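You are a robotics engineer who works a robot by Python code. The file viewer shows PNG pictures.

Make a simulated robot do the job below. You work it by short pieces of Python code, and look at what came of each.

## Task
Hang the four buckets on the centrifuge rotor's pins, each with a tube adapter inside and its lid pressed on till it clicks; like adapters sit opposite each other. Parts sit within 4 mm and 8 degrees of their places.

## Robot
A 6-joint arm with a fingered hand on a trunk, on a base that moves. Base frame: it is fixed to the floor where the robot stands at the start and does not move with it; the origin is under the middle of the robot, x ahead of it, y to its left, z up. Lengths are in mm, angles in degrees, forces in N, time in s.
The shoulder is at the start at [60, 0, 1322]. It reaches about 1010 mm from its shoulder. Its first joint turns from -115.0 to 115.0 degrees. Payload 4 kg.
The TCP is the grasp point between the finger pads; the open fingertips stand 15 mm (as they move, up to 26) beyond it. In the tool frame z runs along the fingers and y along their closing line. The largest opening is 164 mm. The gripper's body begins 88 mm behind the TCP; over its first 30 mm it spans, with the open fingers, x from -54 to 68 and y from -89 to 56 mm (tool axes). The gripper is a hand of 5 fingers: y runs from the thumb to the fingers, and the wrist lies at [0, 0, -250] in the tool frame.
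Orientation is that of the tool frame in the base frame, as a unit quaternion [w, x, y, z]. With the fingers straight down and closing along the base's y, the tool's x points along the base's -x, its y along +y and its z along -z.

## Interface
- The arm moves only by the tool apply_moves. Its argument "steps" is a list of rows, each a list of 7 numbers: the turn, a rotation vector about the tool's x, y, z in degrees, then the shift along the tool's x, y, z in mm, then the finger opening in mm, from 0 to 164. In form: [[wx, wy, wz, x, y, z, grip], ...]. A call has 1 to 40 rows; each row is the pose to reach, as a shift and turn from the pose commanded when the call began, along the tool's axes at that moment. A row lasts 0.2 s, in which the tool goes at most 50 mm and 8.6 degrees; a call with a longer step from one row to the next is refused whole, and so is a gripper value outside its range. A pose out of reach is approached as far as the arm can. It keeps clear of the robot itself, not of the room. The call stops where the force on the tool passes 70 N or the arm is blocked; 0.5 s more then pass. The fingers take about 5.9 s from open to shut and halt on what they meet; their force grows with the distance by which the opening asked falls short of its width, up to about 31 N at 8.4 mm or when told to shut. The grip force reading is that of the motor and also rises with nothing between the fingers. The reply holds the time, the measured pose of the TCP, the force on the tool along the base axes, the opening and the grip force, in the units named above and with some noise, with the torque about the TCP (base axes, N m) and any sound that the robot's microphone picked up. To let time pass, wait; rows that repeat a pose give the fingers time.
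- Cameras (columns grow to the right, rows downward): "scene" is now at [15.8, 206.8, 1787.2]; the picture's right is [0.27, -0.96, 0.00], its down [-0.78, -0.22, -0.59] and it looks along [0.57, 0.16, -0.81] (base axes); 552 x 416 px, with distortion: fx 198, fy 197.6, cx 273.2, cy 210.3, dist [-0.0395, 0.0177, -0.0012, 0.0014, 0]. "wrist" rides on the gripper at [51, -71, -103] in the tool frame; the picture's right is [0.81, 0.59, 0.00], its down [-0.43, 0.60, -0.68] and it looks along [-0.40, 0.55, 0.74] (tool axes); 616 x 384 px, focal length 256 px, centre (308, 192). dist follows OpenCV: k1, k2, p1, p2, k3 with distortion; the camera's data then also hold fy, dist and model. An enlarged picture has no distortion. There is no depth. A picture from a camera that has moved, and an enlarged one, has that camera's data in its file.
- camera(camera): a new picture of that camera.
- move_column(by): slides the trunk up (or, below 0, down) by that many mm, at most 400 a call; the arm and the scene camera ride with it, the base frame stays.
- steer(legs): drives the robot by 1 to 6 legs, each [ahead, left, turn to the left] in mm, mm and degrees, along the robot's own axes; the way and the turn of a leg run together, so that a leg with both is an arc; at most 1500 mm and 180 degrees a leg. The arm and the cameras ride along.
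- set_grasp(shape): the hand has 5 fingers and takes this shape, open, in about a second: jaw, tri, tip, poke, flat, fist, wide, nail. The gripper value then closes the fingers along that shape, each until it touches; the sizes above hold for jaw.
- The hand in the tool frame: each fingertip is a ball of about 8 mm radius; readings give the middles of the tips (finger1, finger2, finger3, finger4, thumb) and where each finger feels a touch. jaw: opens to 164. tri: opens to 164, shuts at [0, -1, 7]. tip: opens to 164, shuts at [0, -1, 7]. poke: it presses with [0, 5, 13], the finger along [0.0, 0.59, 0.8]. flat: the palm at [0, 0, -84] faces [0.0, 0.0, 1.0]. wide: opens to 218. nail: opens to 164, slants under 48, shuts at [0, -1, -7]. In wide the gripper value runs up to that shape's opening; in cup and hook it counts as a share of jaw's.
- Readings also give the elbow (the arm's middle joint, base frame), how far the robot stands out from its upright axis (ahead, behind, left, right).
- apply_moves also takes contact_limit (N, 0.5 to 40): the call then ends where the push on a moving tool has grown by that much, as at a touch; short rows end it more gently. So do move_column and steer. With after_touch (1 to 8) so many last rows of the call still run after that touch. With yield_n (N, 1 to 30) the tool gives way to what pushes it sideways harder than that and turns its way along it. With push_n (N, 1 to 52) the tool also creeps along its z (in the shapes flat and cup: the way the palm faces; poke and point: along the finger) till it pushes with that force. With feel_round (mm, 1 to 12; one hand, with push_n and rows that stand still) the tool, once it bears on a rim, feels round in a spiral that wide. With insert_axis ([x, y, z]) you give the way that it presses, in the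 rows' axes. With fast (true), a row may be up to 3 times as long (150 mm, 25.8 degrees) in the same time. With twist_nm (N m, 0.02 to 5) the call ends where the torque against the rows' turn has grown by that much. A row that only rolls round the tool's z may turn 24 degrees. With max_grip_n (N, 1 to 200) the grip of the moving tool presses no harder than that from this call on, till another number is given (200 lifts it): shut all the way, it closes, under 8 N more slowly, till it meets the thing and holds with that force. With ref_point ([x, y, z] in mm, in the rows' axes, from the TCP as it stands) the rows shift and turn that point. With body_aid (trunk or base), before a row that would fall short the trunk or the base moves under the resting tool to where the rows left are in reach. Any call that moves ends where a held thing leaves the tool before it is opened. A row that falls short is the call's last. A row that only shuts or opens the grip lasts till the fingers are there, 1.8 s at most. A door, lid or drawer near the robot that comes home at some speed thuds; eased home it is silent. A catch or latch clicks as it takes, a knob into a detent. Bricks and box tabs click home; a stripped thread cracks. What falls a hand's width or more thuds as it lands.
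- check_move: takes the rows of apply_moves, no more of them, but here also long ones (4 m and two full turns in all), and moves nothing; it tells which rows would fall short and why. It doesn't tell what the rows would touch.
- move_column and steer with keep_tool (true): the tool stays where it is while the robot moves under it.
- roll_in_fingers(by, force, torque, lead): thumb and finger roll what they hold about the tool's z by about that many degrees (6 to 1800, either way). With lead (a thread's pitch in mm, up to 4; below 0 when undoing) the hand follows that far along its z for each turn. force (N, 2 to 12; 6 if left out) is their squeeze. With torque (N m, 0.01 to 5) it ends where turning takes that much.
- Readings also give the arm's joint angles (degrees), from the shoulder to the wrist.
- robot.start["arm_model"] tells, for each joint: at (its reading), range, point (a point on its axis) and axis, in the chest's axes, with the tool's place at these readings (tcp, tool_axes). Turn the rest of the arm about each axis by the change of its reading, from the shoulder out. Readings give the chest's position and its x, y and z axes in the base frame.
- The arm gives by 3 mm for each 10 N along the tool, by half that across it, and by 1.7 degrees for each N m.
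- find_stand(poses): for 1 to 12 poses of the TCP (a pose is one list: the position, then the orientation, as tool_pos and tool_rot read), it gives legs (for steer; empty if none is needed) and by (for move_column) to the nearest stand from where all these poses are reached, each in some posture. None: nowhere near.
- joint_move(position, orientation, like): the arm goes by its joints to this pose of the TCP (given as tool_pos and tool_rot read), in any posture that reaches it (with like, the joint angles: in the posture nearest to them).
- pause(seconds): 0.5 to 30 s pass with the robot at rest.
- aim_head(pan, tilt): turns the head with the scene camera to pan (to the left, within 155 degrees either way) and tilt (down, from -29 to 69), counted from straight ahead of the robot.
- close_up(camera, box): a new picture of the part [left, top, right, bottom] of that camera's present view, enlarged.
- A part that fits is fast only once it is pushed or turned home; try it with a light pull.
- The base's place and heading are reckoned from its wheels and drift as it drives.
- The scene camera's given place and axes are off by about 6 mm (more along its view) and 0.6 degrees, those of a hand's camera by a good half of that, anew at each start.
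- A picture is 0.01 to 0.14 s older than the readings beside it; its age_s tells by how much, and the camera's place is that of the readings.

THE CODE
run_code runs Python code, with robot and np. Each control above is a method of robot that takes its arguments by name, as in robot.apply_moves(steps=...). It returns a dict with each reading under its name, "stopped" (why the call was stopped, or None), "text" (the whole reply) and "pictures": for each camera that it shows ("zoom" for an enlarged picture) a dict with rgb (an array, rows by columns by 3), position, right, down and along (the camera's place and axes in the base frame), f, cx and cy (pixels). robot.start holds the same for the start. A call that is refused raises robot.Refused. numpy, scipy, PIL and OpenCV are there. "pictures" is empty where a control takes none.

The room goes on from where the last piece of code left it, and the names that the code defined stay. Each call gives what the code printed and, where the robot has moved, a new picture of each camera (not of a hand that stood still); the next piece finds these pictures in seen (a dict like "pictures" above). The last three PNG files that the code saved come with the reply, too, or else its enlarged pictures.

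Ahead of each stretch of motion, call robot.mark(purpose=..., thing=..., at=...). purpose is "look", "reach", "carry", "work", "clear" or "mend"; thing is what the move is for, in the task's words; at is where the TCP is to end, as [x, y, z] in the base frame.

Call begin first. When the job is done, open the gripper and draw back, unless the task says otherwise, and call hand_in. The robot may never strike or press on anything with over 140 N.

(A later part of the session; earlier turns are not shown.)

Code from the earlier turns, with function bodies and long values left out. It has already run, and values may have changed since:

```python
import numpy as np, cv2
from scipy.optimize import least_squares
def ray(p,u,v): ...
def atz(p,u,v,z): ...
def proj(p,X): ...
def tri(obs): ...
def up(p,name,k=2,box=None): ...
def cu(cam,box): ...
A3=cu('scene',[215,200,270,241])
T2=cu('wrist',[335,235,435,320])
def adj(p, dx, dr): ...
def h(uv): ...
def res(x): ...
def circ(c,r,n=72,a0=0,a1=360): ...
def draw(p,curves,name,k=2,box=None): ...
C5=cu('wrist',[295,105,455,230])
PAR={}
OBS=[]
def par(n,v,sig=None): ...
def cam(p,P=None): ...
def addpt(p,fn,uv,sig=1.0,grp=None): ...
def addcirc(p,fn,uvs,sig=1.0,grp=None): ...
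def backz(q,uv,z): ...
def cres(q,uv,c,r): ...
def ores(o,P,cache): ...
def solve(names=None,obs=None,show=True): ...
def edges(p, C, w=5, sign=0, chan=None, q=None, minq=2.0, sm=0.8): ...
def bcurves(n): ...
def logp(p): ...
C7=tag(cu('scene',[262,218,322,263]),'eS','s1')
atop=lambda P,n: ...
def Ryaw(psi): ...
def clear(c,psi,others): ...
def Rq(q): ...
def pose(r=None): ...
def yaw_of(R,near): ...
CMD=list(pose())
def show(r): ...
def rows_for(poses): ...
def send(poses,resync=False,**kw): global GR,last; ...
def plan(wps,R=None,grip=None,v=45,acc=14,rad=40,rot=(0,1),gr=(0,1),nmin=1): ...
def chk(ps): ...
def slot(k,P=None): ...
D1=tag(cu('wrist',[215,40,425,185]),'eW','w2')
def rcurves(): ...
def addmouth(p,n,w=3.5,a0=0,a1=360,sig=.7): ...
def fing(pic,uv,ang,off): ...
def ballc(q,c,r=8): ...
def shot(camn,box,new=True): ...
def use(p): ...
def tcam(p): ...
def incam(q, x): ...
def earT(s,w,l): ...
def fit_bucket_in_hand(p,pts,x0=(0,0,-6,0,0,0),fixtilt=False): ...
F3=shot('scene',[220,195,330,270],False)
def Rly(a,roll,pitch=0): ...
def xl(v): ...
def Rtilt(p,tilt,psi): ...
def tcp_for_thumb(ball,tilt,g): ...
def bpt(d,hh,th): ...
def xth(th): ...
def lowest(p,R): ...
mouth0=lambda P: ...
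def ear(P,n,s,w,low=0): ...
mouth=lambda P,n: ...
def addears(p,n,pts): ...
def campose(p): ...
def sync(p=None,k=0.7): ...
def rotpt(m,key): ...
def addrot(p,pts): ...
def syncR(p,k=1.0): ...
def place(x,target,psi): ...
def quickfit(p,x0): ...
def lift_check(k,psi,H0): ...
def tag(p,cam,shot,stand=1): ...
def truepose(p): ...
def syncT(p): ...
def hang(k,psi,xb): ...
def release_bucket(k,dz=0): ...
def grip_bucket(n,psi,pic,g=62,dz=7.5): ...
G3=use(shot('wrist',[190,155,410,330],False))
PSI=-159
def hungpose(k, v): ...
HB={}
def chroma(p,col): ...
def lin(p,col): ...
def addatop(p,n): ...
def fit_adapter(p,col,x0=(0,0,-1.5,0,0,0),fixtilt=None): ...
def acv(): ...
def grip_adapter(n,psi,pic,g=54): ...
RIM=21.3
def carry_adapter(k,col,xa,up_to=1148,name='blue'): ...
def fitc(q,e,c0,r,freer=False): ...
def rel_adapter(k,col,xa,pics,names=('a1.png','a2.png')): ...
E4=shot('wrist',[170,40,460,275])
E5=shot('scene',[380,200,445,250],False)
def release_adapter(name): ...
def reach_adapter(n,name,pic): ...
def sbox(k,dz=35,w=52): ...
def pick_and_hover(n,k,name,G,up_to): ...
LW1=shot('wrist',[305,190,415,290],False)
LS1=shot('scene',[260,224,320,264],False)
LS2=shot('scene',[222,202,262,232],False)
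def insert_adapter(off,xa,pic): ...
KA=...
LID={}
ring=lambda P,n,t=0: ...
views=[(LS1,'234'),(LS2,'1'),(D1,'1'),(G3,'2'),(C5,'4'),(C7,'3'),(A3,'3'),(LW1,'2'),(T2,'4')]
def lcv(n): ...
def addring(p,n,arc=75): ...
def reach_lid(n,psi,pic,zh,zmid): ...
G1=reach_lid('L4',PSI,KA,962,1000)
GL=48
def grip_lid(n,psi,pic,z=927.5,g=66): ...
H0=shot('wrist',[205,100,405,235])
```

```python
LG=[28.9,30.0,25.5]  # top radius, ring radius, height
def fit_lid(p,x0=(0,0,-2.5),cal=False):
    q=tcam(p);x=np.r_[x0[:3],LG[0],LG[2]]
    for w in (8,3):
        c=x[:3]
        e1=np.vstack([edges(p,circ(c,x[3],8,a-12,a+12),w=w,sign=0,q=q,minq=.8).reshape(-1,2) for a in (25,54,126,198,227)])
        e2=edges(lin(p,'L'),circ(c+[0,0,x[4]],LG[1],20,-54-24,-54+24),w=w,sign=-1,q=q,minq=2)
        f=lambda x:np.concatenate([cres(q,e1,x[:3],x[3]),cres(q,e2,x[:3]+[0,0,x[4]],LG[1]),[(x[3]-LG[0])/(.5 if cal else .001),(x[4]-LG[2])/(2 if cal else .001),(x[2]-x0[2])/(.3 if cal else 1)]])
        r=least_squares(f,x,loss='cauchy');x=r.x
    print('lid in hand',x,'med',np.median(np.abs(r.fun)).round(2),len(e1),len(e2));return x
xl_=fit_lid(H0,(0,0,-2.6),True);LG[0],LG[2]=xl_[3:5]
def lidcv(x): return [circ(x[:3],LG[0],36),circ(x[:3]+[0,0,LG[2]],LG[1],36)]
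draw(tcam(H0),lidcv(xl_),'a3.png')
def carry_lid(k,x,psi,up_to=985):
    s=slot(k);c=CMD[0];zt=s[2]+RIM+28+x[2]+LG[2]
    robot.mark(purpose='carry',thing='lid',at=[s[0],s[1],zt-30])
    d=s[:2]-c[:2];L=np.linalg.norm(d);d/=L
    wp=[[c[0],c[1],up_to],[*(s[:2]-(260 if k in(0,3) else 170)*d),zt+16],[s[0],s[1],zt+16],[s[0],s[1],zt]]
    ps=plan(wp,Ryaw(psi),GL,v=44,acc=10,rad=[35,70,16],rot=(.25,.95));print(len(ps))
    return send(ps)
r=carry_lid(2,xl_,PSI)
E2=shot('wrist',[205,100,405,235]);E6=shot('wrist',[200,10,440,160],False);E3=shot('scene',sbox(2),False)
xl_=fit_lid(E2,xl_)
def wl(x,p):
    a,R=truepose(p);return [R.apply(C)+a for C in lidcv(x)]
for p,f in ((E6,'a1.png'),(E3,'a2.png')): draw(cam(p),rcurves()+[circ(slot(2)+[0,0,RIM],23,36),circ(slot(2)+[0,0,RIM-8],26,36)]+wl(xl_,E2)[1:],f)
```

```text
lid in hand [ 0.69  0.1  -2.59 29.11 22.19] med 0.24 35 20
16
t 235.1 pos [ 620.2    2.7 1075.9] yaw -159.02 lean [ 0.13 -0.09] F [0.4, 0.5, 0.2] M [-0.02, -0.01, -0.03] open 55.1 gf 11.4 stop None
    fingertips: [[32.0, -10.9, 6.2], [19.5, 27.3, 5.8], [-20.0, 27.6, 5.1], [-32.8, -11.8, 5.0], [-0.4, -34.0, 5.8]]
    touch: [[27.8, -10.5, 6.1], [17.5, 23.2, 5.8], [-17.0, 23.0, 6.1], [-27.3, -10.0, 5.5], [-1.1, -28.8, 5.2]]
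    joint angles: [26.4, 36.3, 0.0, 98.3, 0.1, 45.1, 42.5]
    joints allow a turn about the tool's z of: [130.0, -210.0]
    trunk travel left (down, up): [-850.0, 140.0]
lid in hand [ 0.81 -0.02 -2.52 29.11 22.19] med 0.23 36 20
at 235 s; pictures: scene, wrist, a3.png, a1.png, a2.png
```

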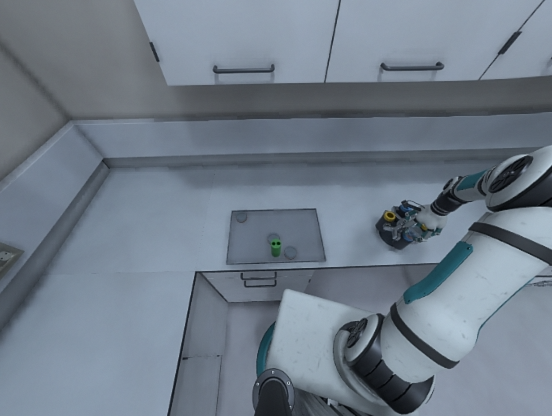

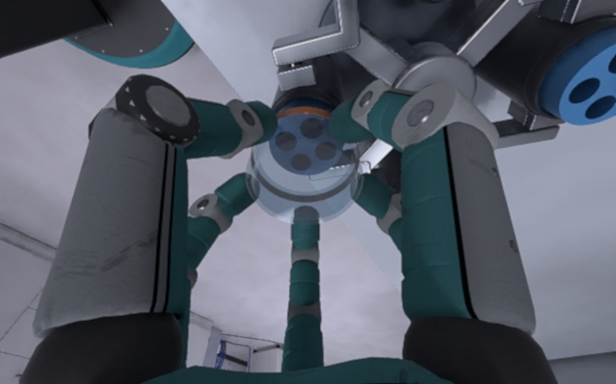

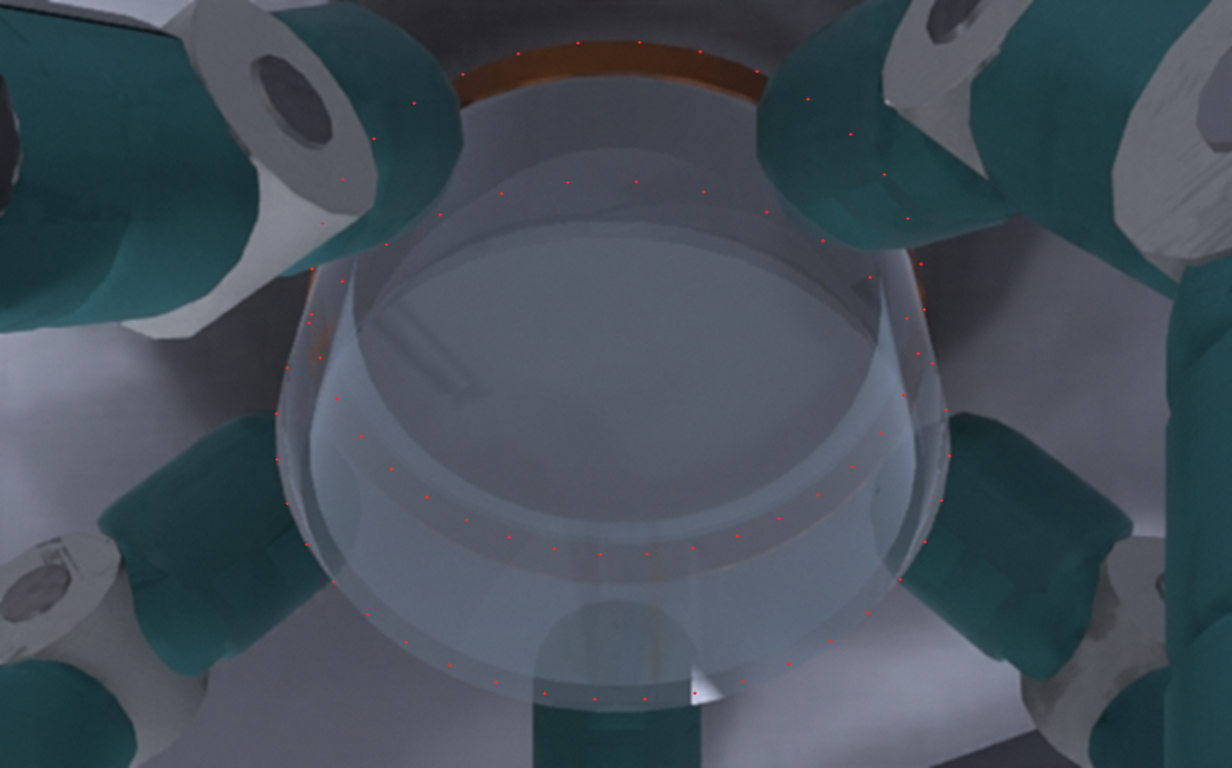

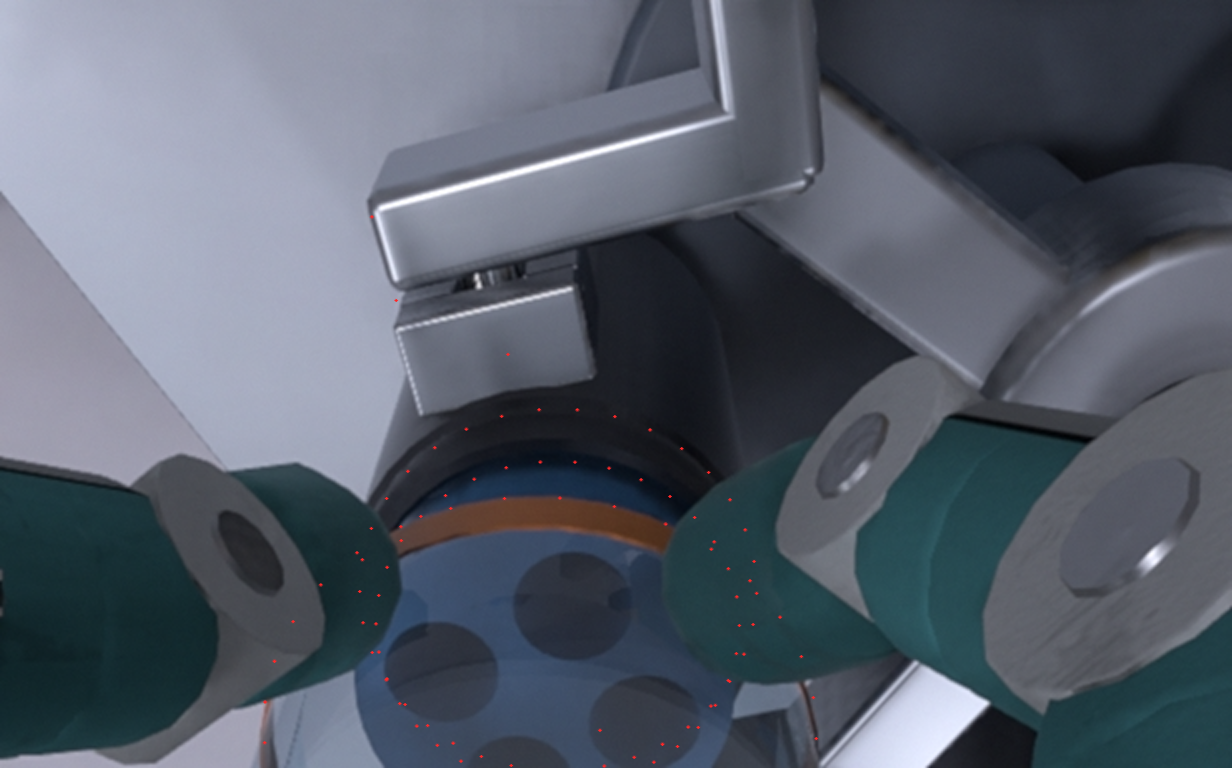

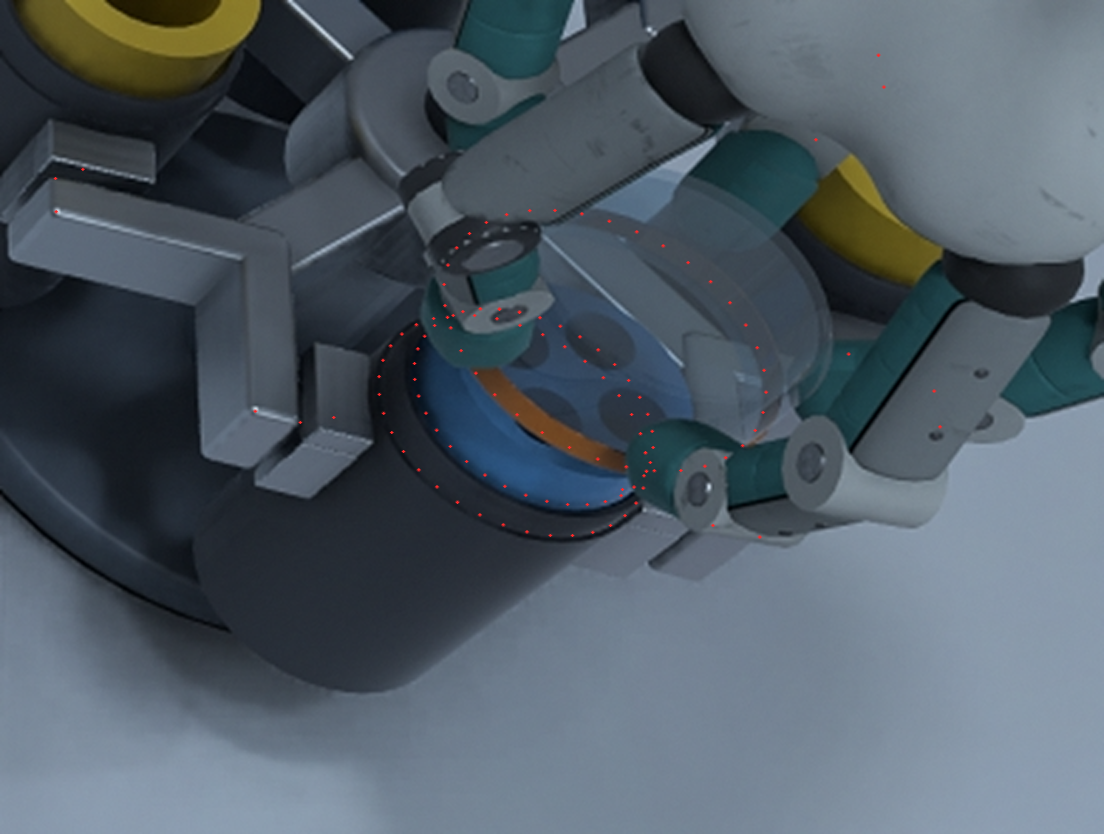

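```python
q=tcam(H0)
eT=h([(276,435),(283,495),(305,545),(330,582),(540,705),(620,711),(700,703),(900,580),(930,530),(949,460)])
eB=h([(470,72),(520,52),(570,43),(620,40),(670,44),(720,56),(760,73)]);eR=h([(470,99),(540,78),(620,71),(700,80),(755,98),(620,584),(540,575),(700,574),(780,545),(304,300),(926,305)])
f=lambda x:np.concatenate([cres(q,eT,x[:3],x[3]),cres(q,eB,x[:3]+[0,0,x[5]],x[4]),cres(q,eR,x[:3]+[0,0,x[5]-x[6]],x[4]),[(x[2]+x[5]-22.6)/.8]])
r=least_squares(f,[0,0,-2.5,29,30,25,6]);print(r.x,r.fun);LG[:]=r.x[3:6];HR=r.x[6];XL0=r.x[:3].copy()
def fit_lid(p,x0=None):
    q=tcam(p);x=np.array(XL0 if x0 is None else x0[:3],float);z0=x[2];L=lin(p,'L')
    for w in (7,3,2):
        e1=np.vstack([edges(p,circ(x,LG[0],10,a-d,a+d),w=w,sign=-1,chan=[1,0,0],q=q,minq=1.5).reshape(-1,2) for a,d in ((50,11),(126,11),(202,11))])
        e2=edges(L,circ(x+[0,0,LG[2]],LG[1],20,-54-22,-54+22),w=w,sign=-1,q=q,minq=2)
        f=lambda x:np.concatenate([cres(q,e1,x,LG[0]),cres(q,e2,x+[0,0,LG[2]],LG[1]),[(x[2]-z0)/1.5]])
        r=least_squares(f,x,loss='soft_l1');x=r.x
    print('lid in hand',x,'med',np.median(np.abs(r.fun)).round(2),len(e1),len(e2),'tips',p['tips'].mean(0));return x
fit_lid(H0);xl_=fit_lid(E2)
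draw(tcam(E2),lidcv(xl_),'a3.png')
addrot(E6,{(2,-1,'o'):(370,206),(2,-1,'i'):(394,290),(1,1,'d'):(727,112),(1,1,'c'):(821,187)})
solve([E6['shot']],obs=[o for o in OBS if o['p'] is E6],show=False);print(PAR[E6['shot']])
def rel_lid(k,col,x,E2,pics,names=('a1.png','a2.png')):
    p,R=truepose(E2);foot=p+R.apply(x+[0,0,LG[2]]);m0=slot(k)+[0,0,RIM];print('lid foot',foot,'pin line',m0,'earlier bucket',HB[k][:2])
    out=[]
    for pic,nm,arc in zip(pics,names,(35,55)):
        q=cam(pic);d=q['position']-m0;a=np.degrees(np.arctan2(d[1],d[0]));m=m0.copy()
        for w in (8,3):
            e2=edges(lin(pic,col),circ(m,22.6,40,a-arc,a+arc),w=w,sign=-1,q=q,minq=1);m,_,r2=fitc(q,e2,m,22.6)
        print(pic['cam'],'adapter at rim',m,round(r2,2),len(e2));out.append(m)
        draw(q,[circ(foot,LG[1],48),circ(foot+[0,0,LG[2]],LG[0],48),circ(m,22.6,20,a-60,a+60),circ(m0-[0,0,8],26,20,a-60,a+60)]+rcurves(),nm)
    return foot,out
foot,ms=rel_lid(2,'U',xl_,E2,[E6,E3])
for uv in ((395,327),(576,283)): print(atz(cam(E6),*h(uv),slot(2)[2]+RIM-10.66)-slot(2))
```

```text
[-0.17  1.21 -2.62 29.08 30.19 25.22  5.91] [ 1.    0.03 -1.31 -1.51  1.54  1.04  0.94 -1.99 -0.99  1.74 -0.69  0.23 -0.12  0.14  0.4   0.31 -0.4  -0.36 -0.5  -0.35  0.41  0.46  0.42  0.3  -0.37 -0.85
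  0.84  0.01  0.  ]
lid in hand [-0.43  1.58 -1.62] med 0.31 19 20 tips [-0.34 -0.36  5.58]
lid in hand [-0.28  1.45 -1.79] med 0.16 17 20 tips [-0.34 -0.36  5.58]
[-0.15  0.17  1.36 -0.08 -0.01 -0.02]
lid foot [ 620.8     1.65 1051.93] pin line [ 622.96    2.43 1026.96] earlier bucket [2.02 0.75]
eW adapter at rim [ 621.29    1.52 1026.96] 0.45 40
eS adapter at rim [ 621.2     3.19 1026.96] 0.15 38
[-9.71 37.04 10.64]
[11.61 36.28 10.64]
at 235 s; pictures: a3.png, a1.png, a2.png
```

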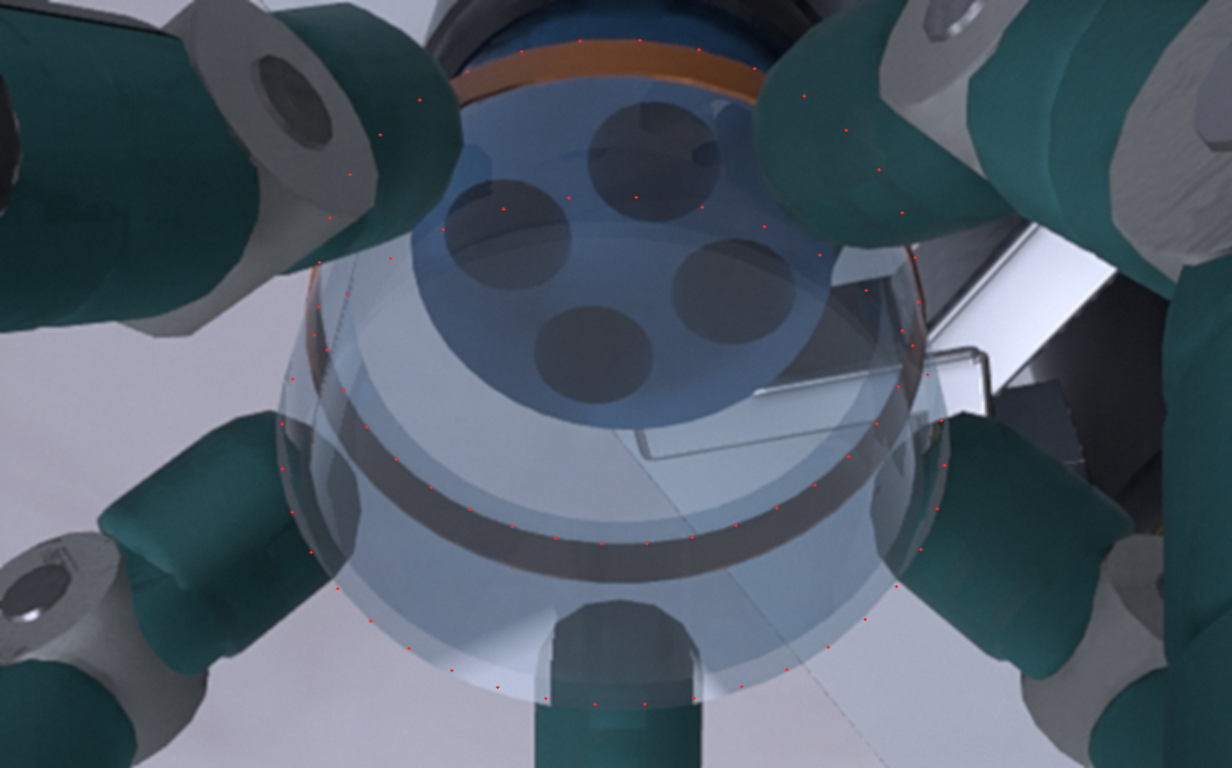

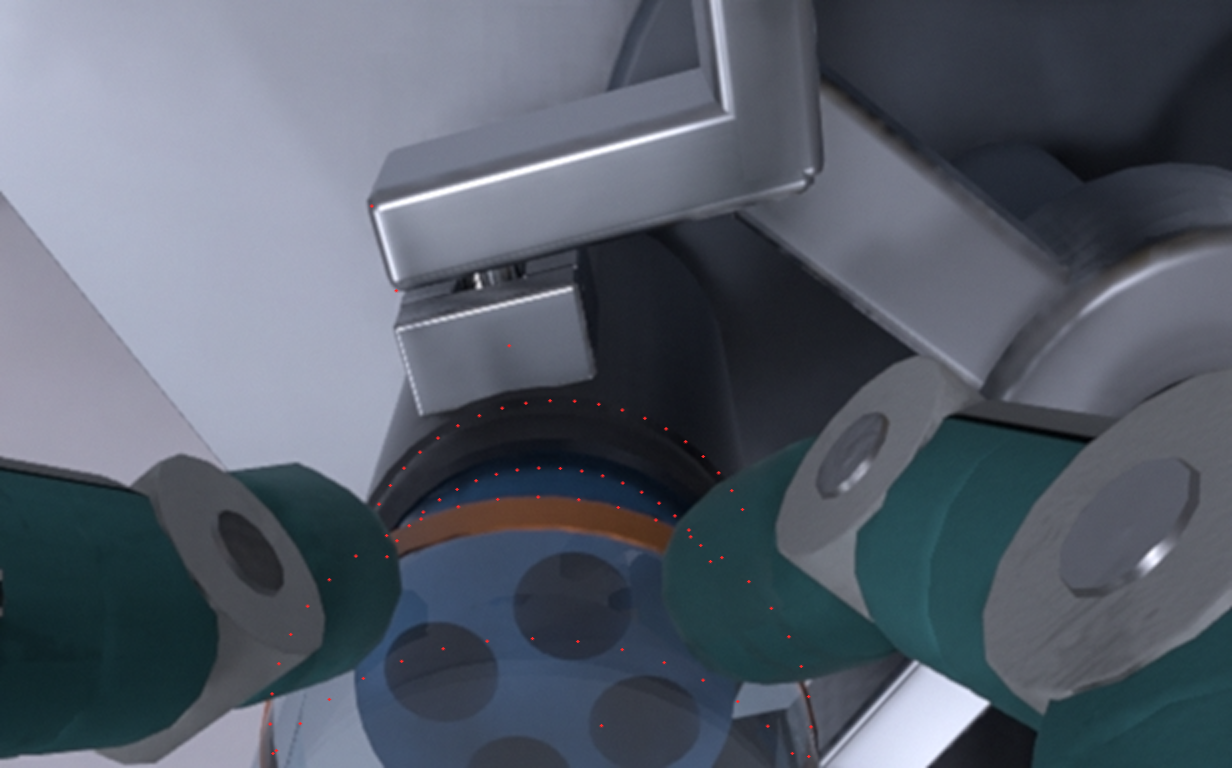

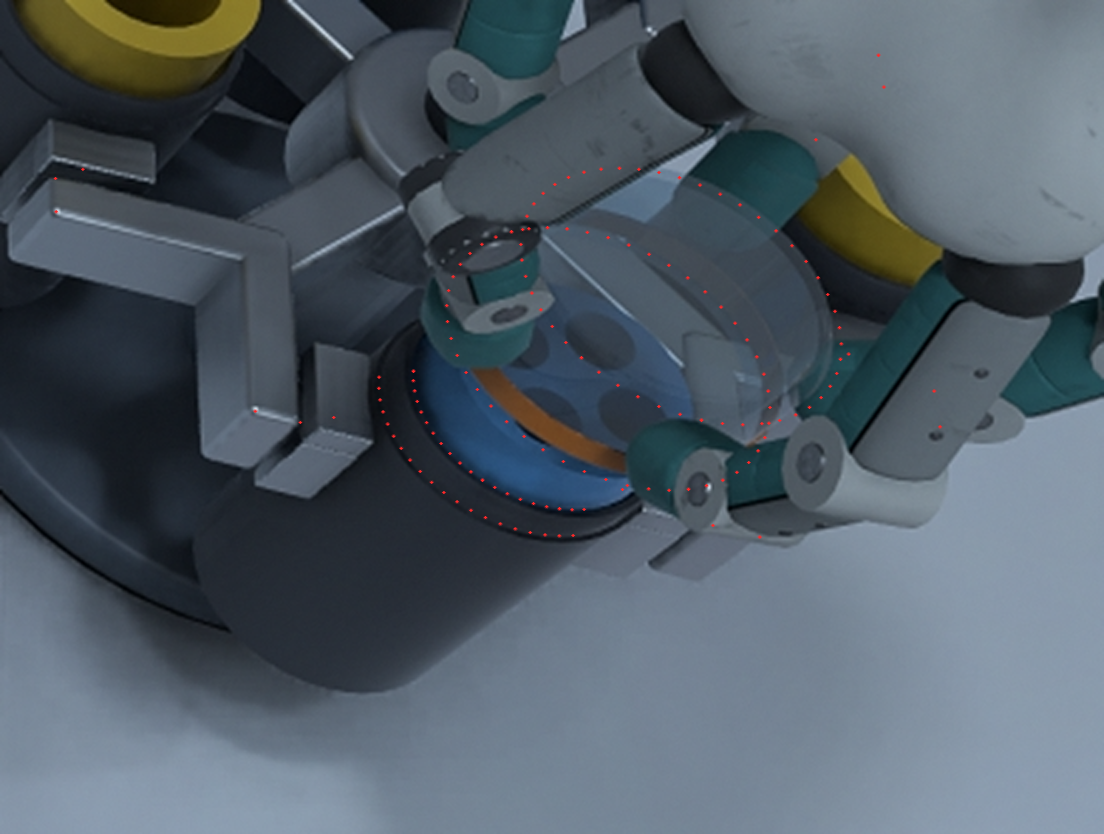

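```python
addrot(E2,{(2,1,'o'):(646,463),(2,1,'c'):(988,344)})
addrot(E3,{(1,1,'i'):(53,177),(1,1,'o'):(56,212),(2,-1,'o'):(254,411),(2,-1,'i'):(298,420),(1,1,'d'):(244,259),(1,1,'c'):(289,233)})
for p in (E2,E3): solve([p['shot']],obs=[o for o in OBS if o['p']['shot']==p['shot']],show=False);print(PAR[p['shot']])
q=tcam(E2);qs=cam(E3);tp,tR=truepose(E2)
eT2=h([(276,435),(283,495),(305,545),(330,582),(400,648),(470,686),(540,706),(620,711),(700,702),(780,675),(850,630),(900,580),(930,530),(949,460)])
eB2=h([(470,71),(520,51),(570,42),(620,39),(670,43),(720,55),(760,72),(620,543),(540,534),(700,534),(780,507),(460,505)]);eR2=h([(470,99),(540,78),(620,71),(700,80),(755,98),(620,583),(540,575),(700,574),(780,546),(460,547),(305,320),(927,325)])
sB=h([(480,388),(505,415),(540,441),(580,461),(620,471)]);sR=h([(510,384),(540,410),(580,434),(620,449),(650,221),(720,265),(770,325),(788,390)]);sT=h([(700,181),(760,220),(810,278),(833,340)])
def f(x):
    c=tp+tR.apply(x[:3])
    return np.concatenate([cres(q,eT2,x[:3],x[3]),cres(q,eB2,x[:3]+[0,0,x[5]],x[4]),cres(q,eR2,x[:3]+[0,0,x[5]-x[6]],x[4]),cres(qs,sB,c-[0,0,x[5]],x[4])/2,cres(qs,sR,c-[0,0,x[5]-x[6]],x[4])/2,cres(qs,sT,c,x[3])/2,[(x[4]-29.6)/.25,(x[0]-.35)/.5,(x[1]+.3)/.5]])
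r=least_squares(f,[0,0,-2.5,29,30,25,6]);print(r.x,r.fun);LG[:]=r.x[3:6];HR=r.x[6];XL0=r.x[:3].copy()
def fit_lid(p,x0=None,zsig=1.0):
    q=tcam(p);x=np.array(XL0 if x0 is None else x0[:3],float);z0=x[2];L=lin(p,'L');tc=p['tips'].mean(0)[:2]+[.55,.25]
    for w in (7,4,2.5):
        e1=edges(p,circ(x+[0,0,LG[2]-HR],LG[1],30,126-60,126+60),w=w,sign=1,chan=[-.3,0,1],q=q,minq=.7).reshape(-1,2)
        e3=np.vstack([edges(p,circ(x,LG[0],10,a-d,a+d),w=w,sign=-1,chan=[1,0,0],q=q,minq=1.5).reshape(-1,2) for a,d in ((50,10),(126,10),(202,10))])
        e2=edges(L,circ(x+[0,0,LG[2]],LG[1],20,-54-22,-54+22),w=w+2,sign=-1,q=q,minq=2)
        f=lambda x:np.concatenate([cres(q,e1,x+[0,0,LG[2]-HR],LG[1])/1.5,cres(q,e3,x,LG[0])/1.5,cres(q,e2,x+[0,0,LG[2]],LG[1])/1.5,[(x[2]-z0)/zsig],(x[:2]-tc)/.4])
        r=least_squares(f,x,loss='soft_l1');x=r.x
    print('lid in hand',x,'med',np.median(np.abs(r.fun)).round(2),len(e1),len(e3),len(e2),'tips',p['tips'].mean(0));return x
xl_=fit_lid(E2)
def rel_lid(k,col,x,E2,E6,E3):
    p,R=truepose(E2);foot=p+R.apply(x+[0,0,LG[2]]);m0=slot(k)+[0,0,RIM];print('lid foot',foot,'pin line',m0,'earlier bucket',hungpose(k,HB[k])[:2])
    q=cam(E2);d=m0-q['position'];a=np.degrees(np.arctan2(d[1],d[0]));t=m0+[0,0,14]
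    for w in (12,4):
        e=edges(E2,circ(t,22.4,40,a-85,a+85),w=w,sign=1,chan={'U':[1,0,-.5],'Y':[-.6,-.2,1]}[col],q=q,minq=1);t,_,r1=fitc(q,e,t,22.4)
    print('wrist: adapter top',t,round(r1,2),len(e),'radius',round(fitc(q,e,t,22.4,True)[1],2))
    draw(q,[circ(foot,LG[1],36),circ(foot+[0,0,LG[2]],LG[0],36),circ(t,22.4,36)]+rcurves(),'a3.png')
    q=cam(E3);d=q['position']-m0;a=np.degrees(np.arctan2(d[1],d[0]));m=m0.copy();c=foot.copy()
    for w in (8,3):
        e2=edges(lin(E3,col),circ(m,22.9,40,a-55,a+55),w=w,sign=-1,q=q,minq=1);m,_,r2=fitc(q,e2,m,22.9)
    print('scene: adapter at rim',m,round(r2,2),len(e2))
    draw(q,[circ(foot,LG[1],48),circ(foot+[0,0,LG[2]],LG[0],48),circ(m,22.9,20,a-60,a+60)]+rcurves(),'a2.png')
    draw(cam(E6),[circ(m0,23,48),circ(m0-[0,0,8],26,48)]+rcurves(),'a1.png')
    return foot,t,m
foot,t,m=rel_lid(2,'U',xl_,E2,E6,E3)
for uv in ((395,327),(576,283)): print(atz(cam(E6),*h(uv),slot(2)[2]+RIM-10.66)-slot(2))
```

```text
big 5 w53 p rot [-1.97  3.19]
[-0.2   0.18  1.39 -0.09 -0.06  0.07]
[ 0.01  0.   -0.02 -0.    0.01  0.  ]
[ 0.7   0.05 -4.23 28.58 29.62 25.17  6.29] [ 0.9   0.   -1.27 -1.43  0.15  1.73  2.24  1.29  0.73 -0.41 -2.01 -1.65 -0.66  2.03 -0.94 -0.07 -0.44 -0.17  0.12  0.1  -0.54 -0.52 -0.3  -0.61  0.54  0.05
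 -0.04 -0.13  0.07  0.85  0.93 -0.06  0.3  -0.3  -0.28  0.16 -0.2   0.17 -0.5  -0.67 -0.6  -0.39  0.36  0.03  0.16  0.43  0.84 -0.88 -0.87 -1.   -1.51  0.54
  1.29  1.72  0.42  0.09  0.7   0.7 ]
lid in hand [ 0.57  0.23 -3.9 ] med 0.18 30 27 20 tips [-0.34 -0.36  5.58]
lid foot [ 621.02    3.09 1054.07] pin line [ 622.96    2.43 1026.96] earlier bucket [620.92   1.75]
wrist: adapter top [ 621.23    1.81 1040.96] 0.25 39 radius 22.75
scene: adapter at rim [ 621.48    2.83 1026.96] 0.16 40
[-9.76 37.06 10.64]
[11.55 36.26 10.64]
at 235 s; pictures: a3.png, a2.png, a1.png
```

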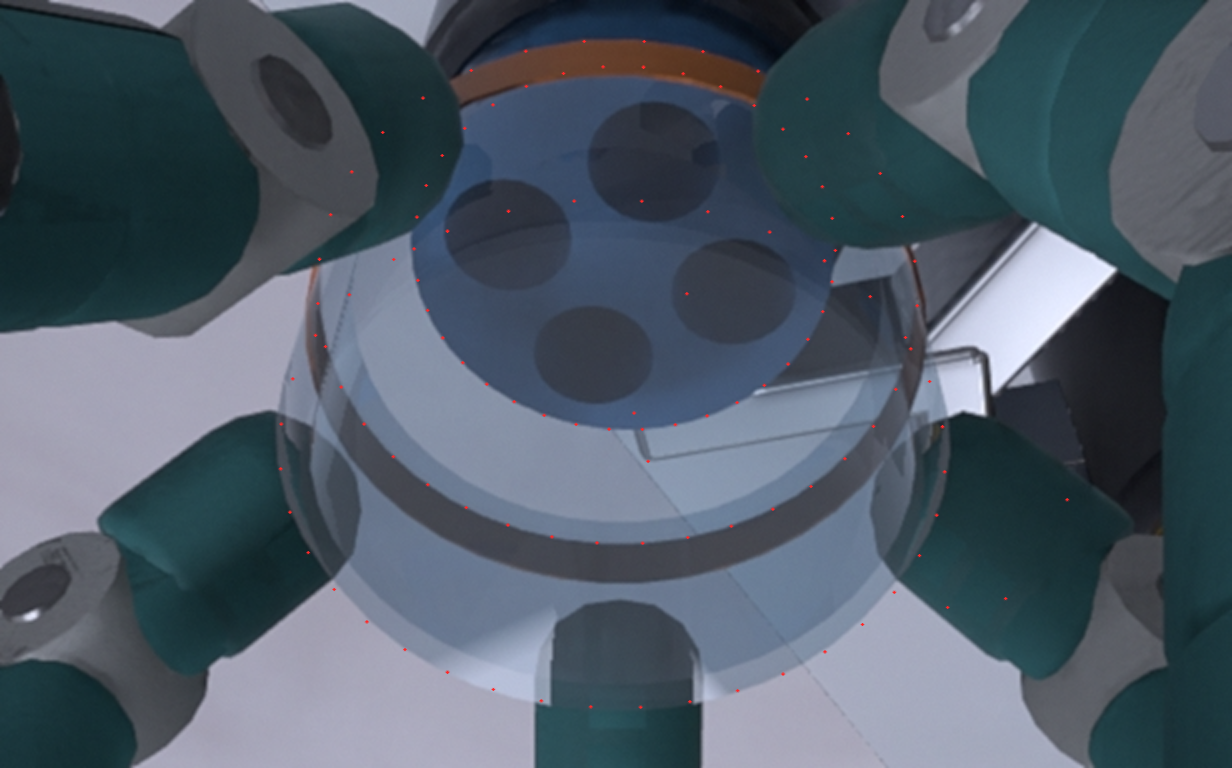

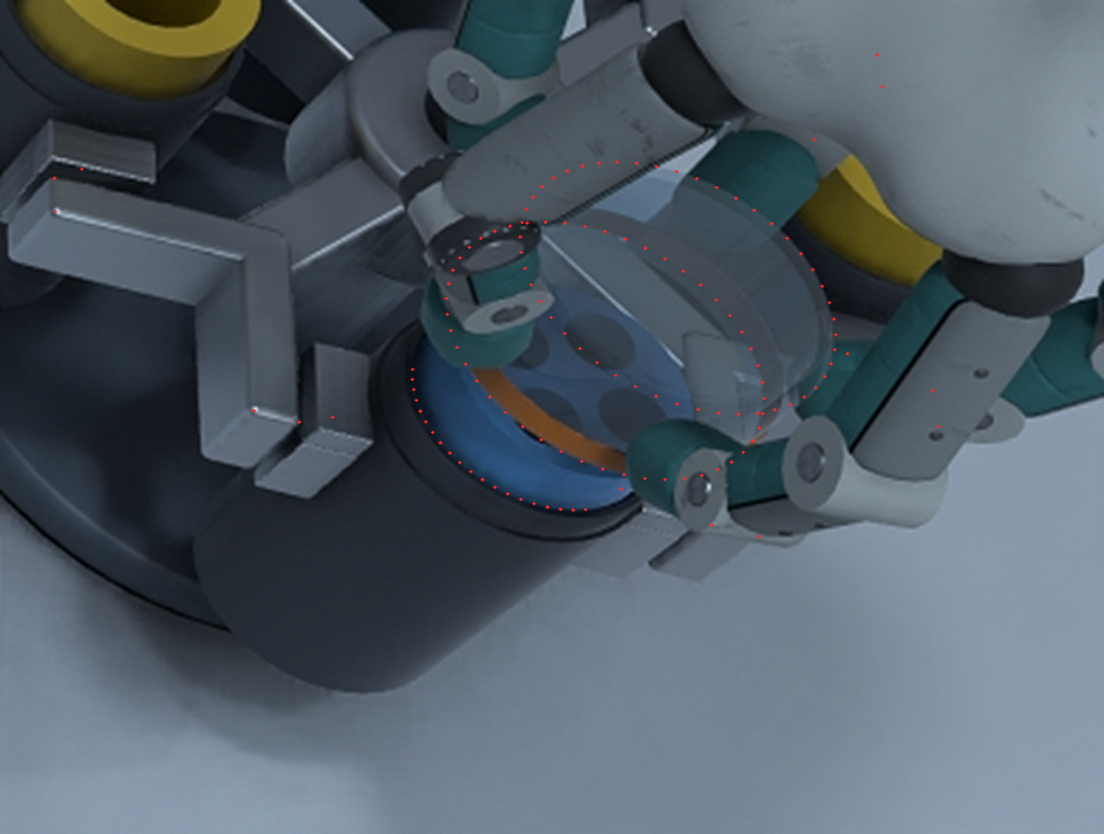

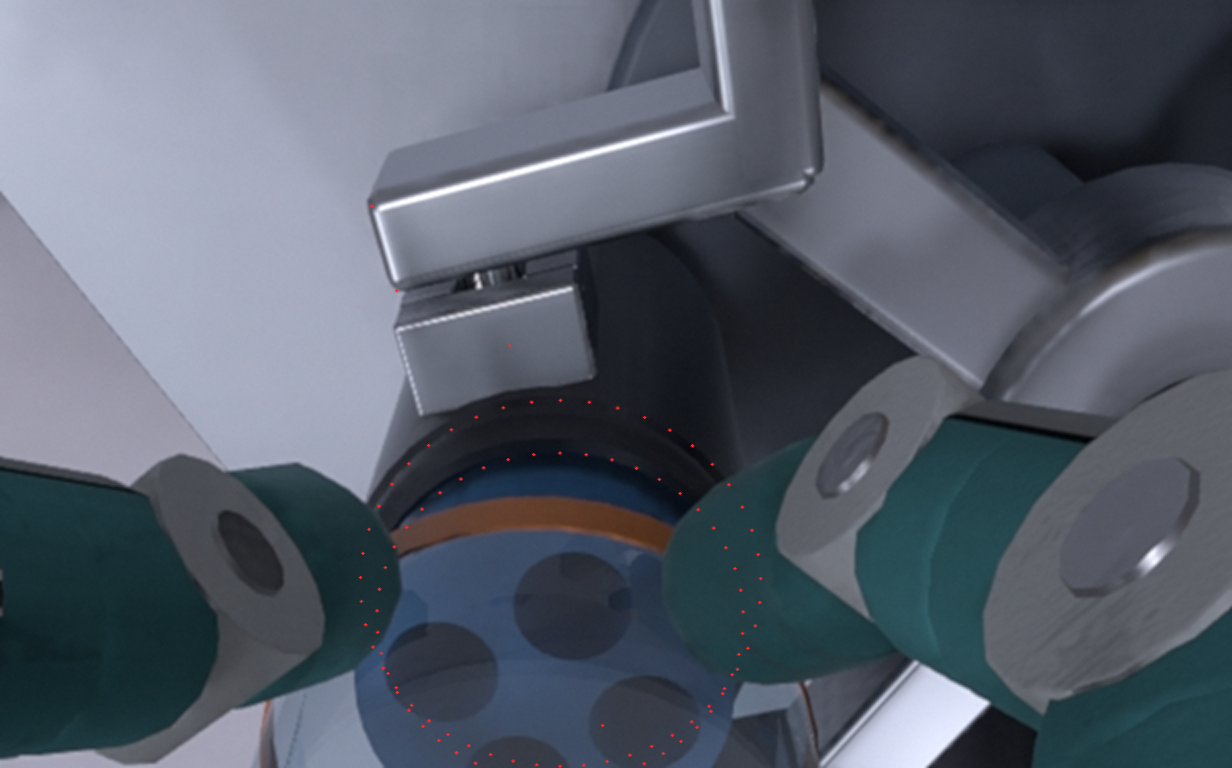

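```python
def lower_lid(k,target,foot,pic):
    syncT(pic);p,R=CMD;base=p+np.array([target[0],target[1],slot(k)[2]+RIM])-foot;g=foot[2]-slot(k)[2]-RIM
    ps=[(base+[0,0,d],R,GL) for d in (g-5,4,1,-1,-3,-5,-7,-9)]
    r=send(ps,contact_limit=4);print('lid foot over rim',r['tool_pos'][2]-base[2]);return r,base
r,lbase=lower_lid(2,(622.1,2.3),foot,E2)
def look_lid(k):
    global E4,E5
    E4=shot('wrist',[190,50,430,235]);E5=shot('scene',sbox(k,20,44),False);m0=slot(k)+[0,0,RIM]
    draw(tcam(E4),lidcv(xl_),'a1.png');draw(cam(E5),[circ(m0-[0,0,8],LG[1],48)]+rcurves(),'a2.png')
look_lid(2)
```

```text
syncT [ 620.36    3.15 1075.34] [-2.6   0.72  0.78] [-0.15  0.06  0.15] shot err [-0.2   0.18  1.39 -0.09 -0.06  0.07]
t 238.2 pos [ 622.4    1.8 1042.2] yaw -159.02 lean [ 0.13 -0.09] F [-0.5, 1.0, -0.8] M [0.02, 0.01, 0.01] open 55.4 gf 10.6 stop stopped in row 8: the force on the tool changed by as much as was asked; the commanded pose now lies on the row's line, as far along as the tool got
    fingertips: [[32.0, -10.9, 6.2], [19.5, 27.3, 5.8], [-20.6, 27.3, 5.4], [-32.8, -11.8, 5.0], [0.6, -35.3, 6.2]]
    touch: [[27.1, -10.4, 5.7], [17.1, 22.8, 6.4], [-17.4, 23.9, 6.2], [-26.5, -9.9, 6.0], [0.0, -29.2, 5.9]]
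    joint angles: [26.5, 40.2, 0.0, 97.6, 0.1, 42.0, 42.5]
    joints allow a turn about the tool's z of: [130.0, -210.0]
    trunk travel left (down, up): [-850.0, 140.0]
    heard: snap
    stopped in row 8: the force on the tool changed by as much as was asked; the commanded pose now lies on the row's line, as far along as the tool got
lid foot over rim -6.035497136171671
at 239 s; pictures: scene, wrist, a1.png, a2.png
```

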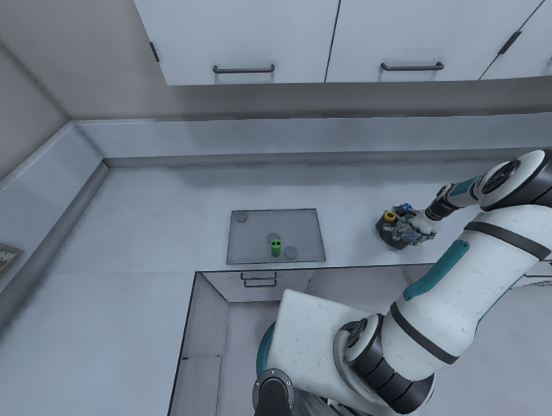

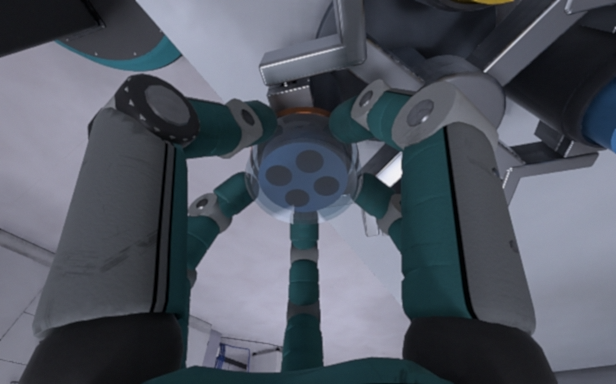

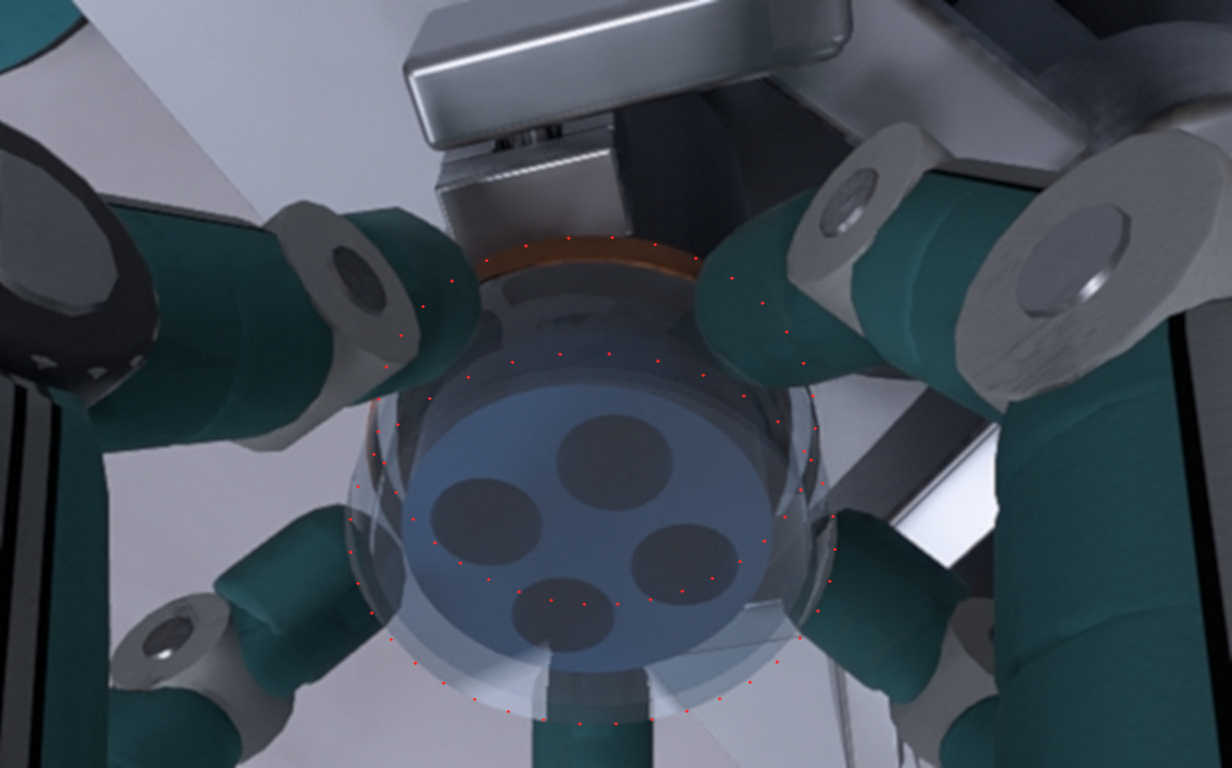

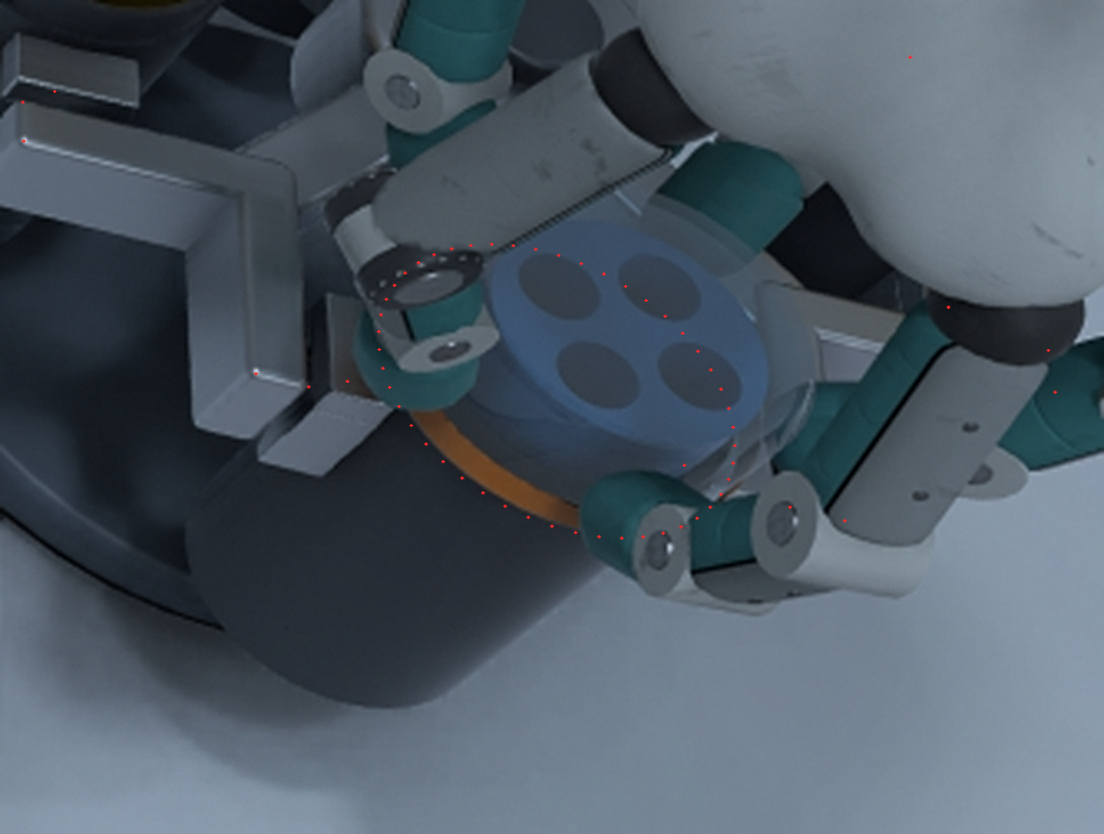

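```python
def press_pull(press=True):
    p,R=CMD
    robot.mark(purpose='work',thing='lid',at=[p[0],p[1],p[2]-1])
    if press:
        r=send([(p+[0,0,-d],R,GL) for d in (1.2,2.4,3.5,4.5,5.5)],contact_limit=10);print('foot',r['tool_pos'][2]-lbase[2])
    p2,R=CMD
    r=send([(np.array([p2[0],p2[1],lbase[2]-d]),R,GL) for d in (5,2.5,2.5,2.5)]);print('foot',r['tool_pos'][2]-lbase[2]);return r
r=press_pull();look_lid(2)
```

```text
t 239.8 pos [ 622.7    1.  1040.8] yaw -159.15 lean [ 0.27 -0.18] F [-1.1, -1.3, 8.8] M [0.0, 0.09, -0.06] open 56.2 gf 11.2 stop None
    fingertips: [[32.0, -10.9, 6.2], [19.5, 27.3, 5.8], [-20.6, 27.3, 5.4], [-32.8, -11.8, 5.0], [0.6, -35.3, 6.2]]
    touch: [[26.9, -9.9, 5.5], [17.0, 23.4, 6.0], [-17.9, 22.5, 6.4], [-27.8, -10.0, 5.8], [-1.2, -29.0, 6.5]]
    joint angles: [26.4, 40.4, 0.0, 97.5, 0.1, 41.8, 42.6]
    joints allow a turn about the tool's z of: [130.0, -210.0]
    trunk travel left (down, up): [-850.0, 140.0]
foot -7.435497136171762
t 241.0 pos [ 623.1    2.3 1043.9] yaw -159.02 lean [ 0.13 -0.09] F [0.2, 0.3, -3.7] M [0.02, -0.02, -0.01] open 56.2 gf 11.1 stop None
    mean force: [0.5, 0.38, -3.01]
    fingertips: [[32.0, -10.9, 6.2], [19.5, 27.3, 5.8], [-19.8, 28.8, 5.9], [-32.8, -11.8, 5.0], [0.6, -35.3, 6.2]]
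    touch: [[26.8, -9.6, 5.6], [16.7, 23.6, 5.7], [-17.3, 23.0, 5.8], [-28.5, -9.9, 6.0], [-0.6, -28.6, 6.4]]
    joint angles: [26.4, 39.8, 0.0, 97.8, 0.1, 42.2, 42.6]
    joints allow a turn about the tool's z of: [130.0, -210.0]
    trunk travel left (down, up): [-850.0, 140.0]
foot -4.335497136171625
at 242 s; pictures: scene, wrist, a1.png, a2.png
```

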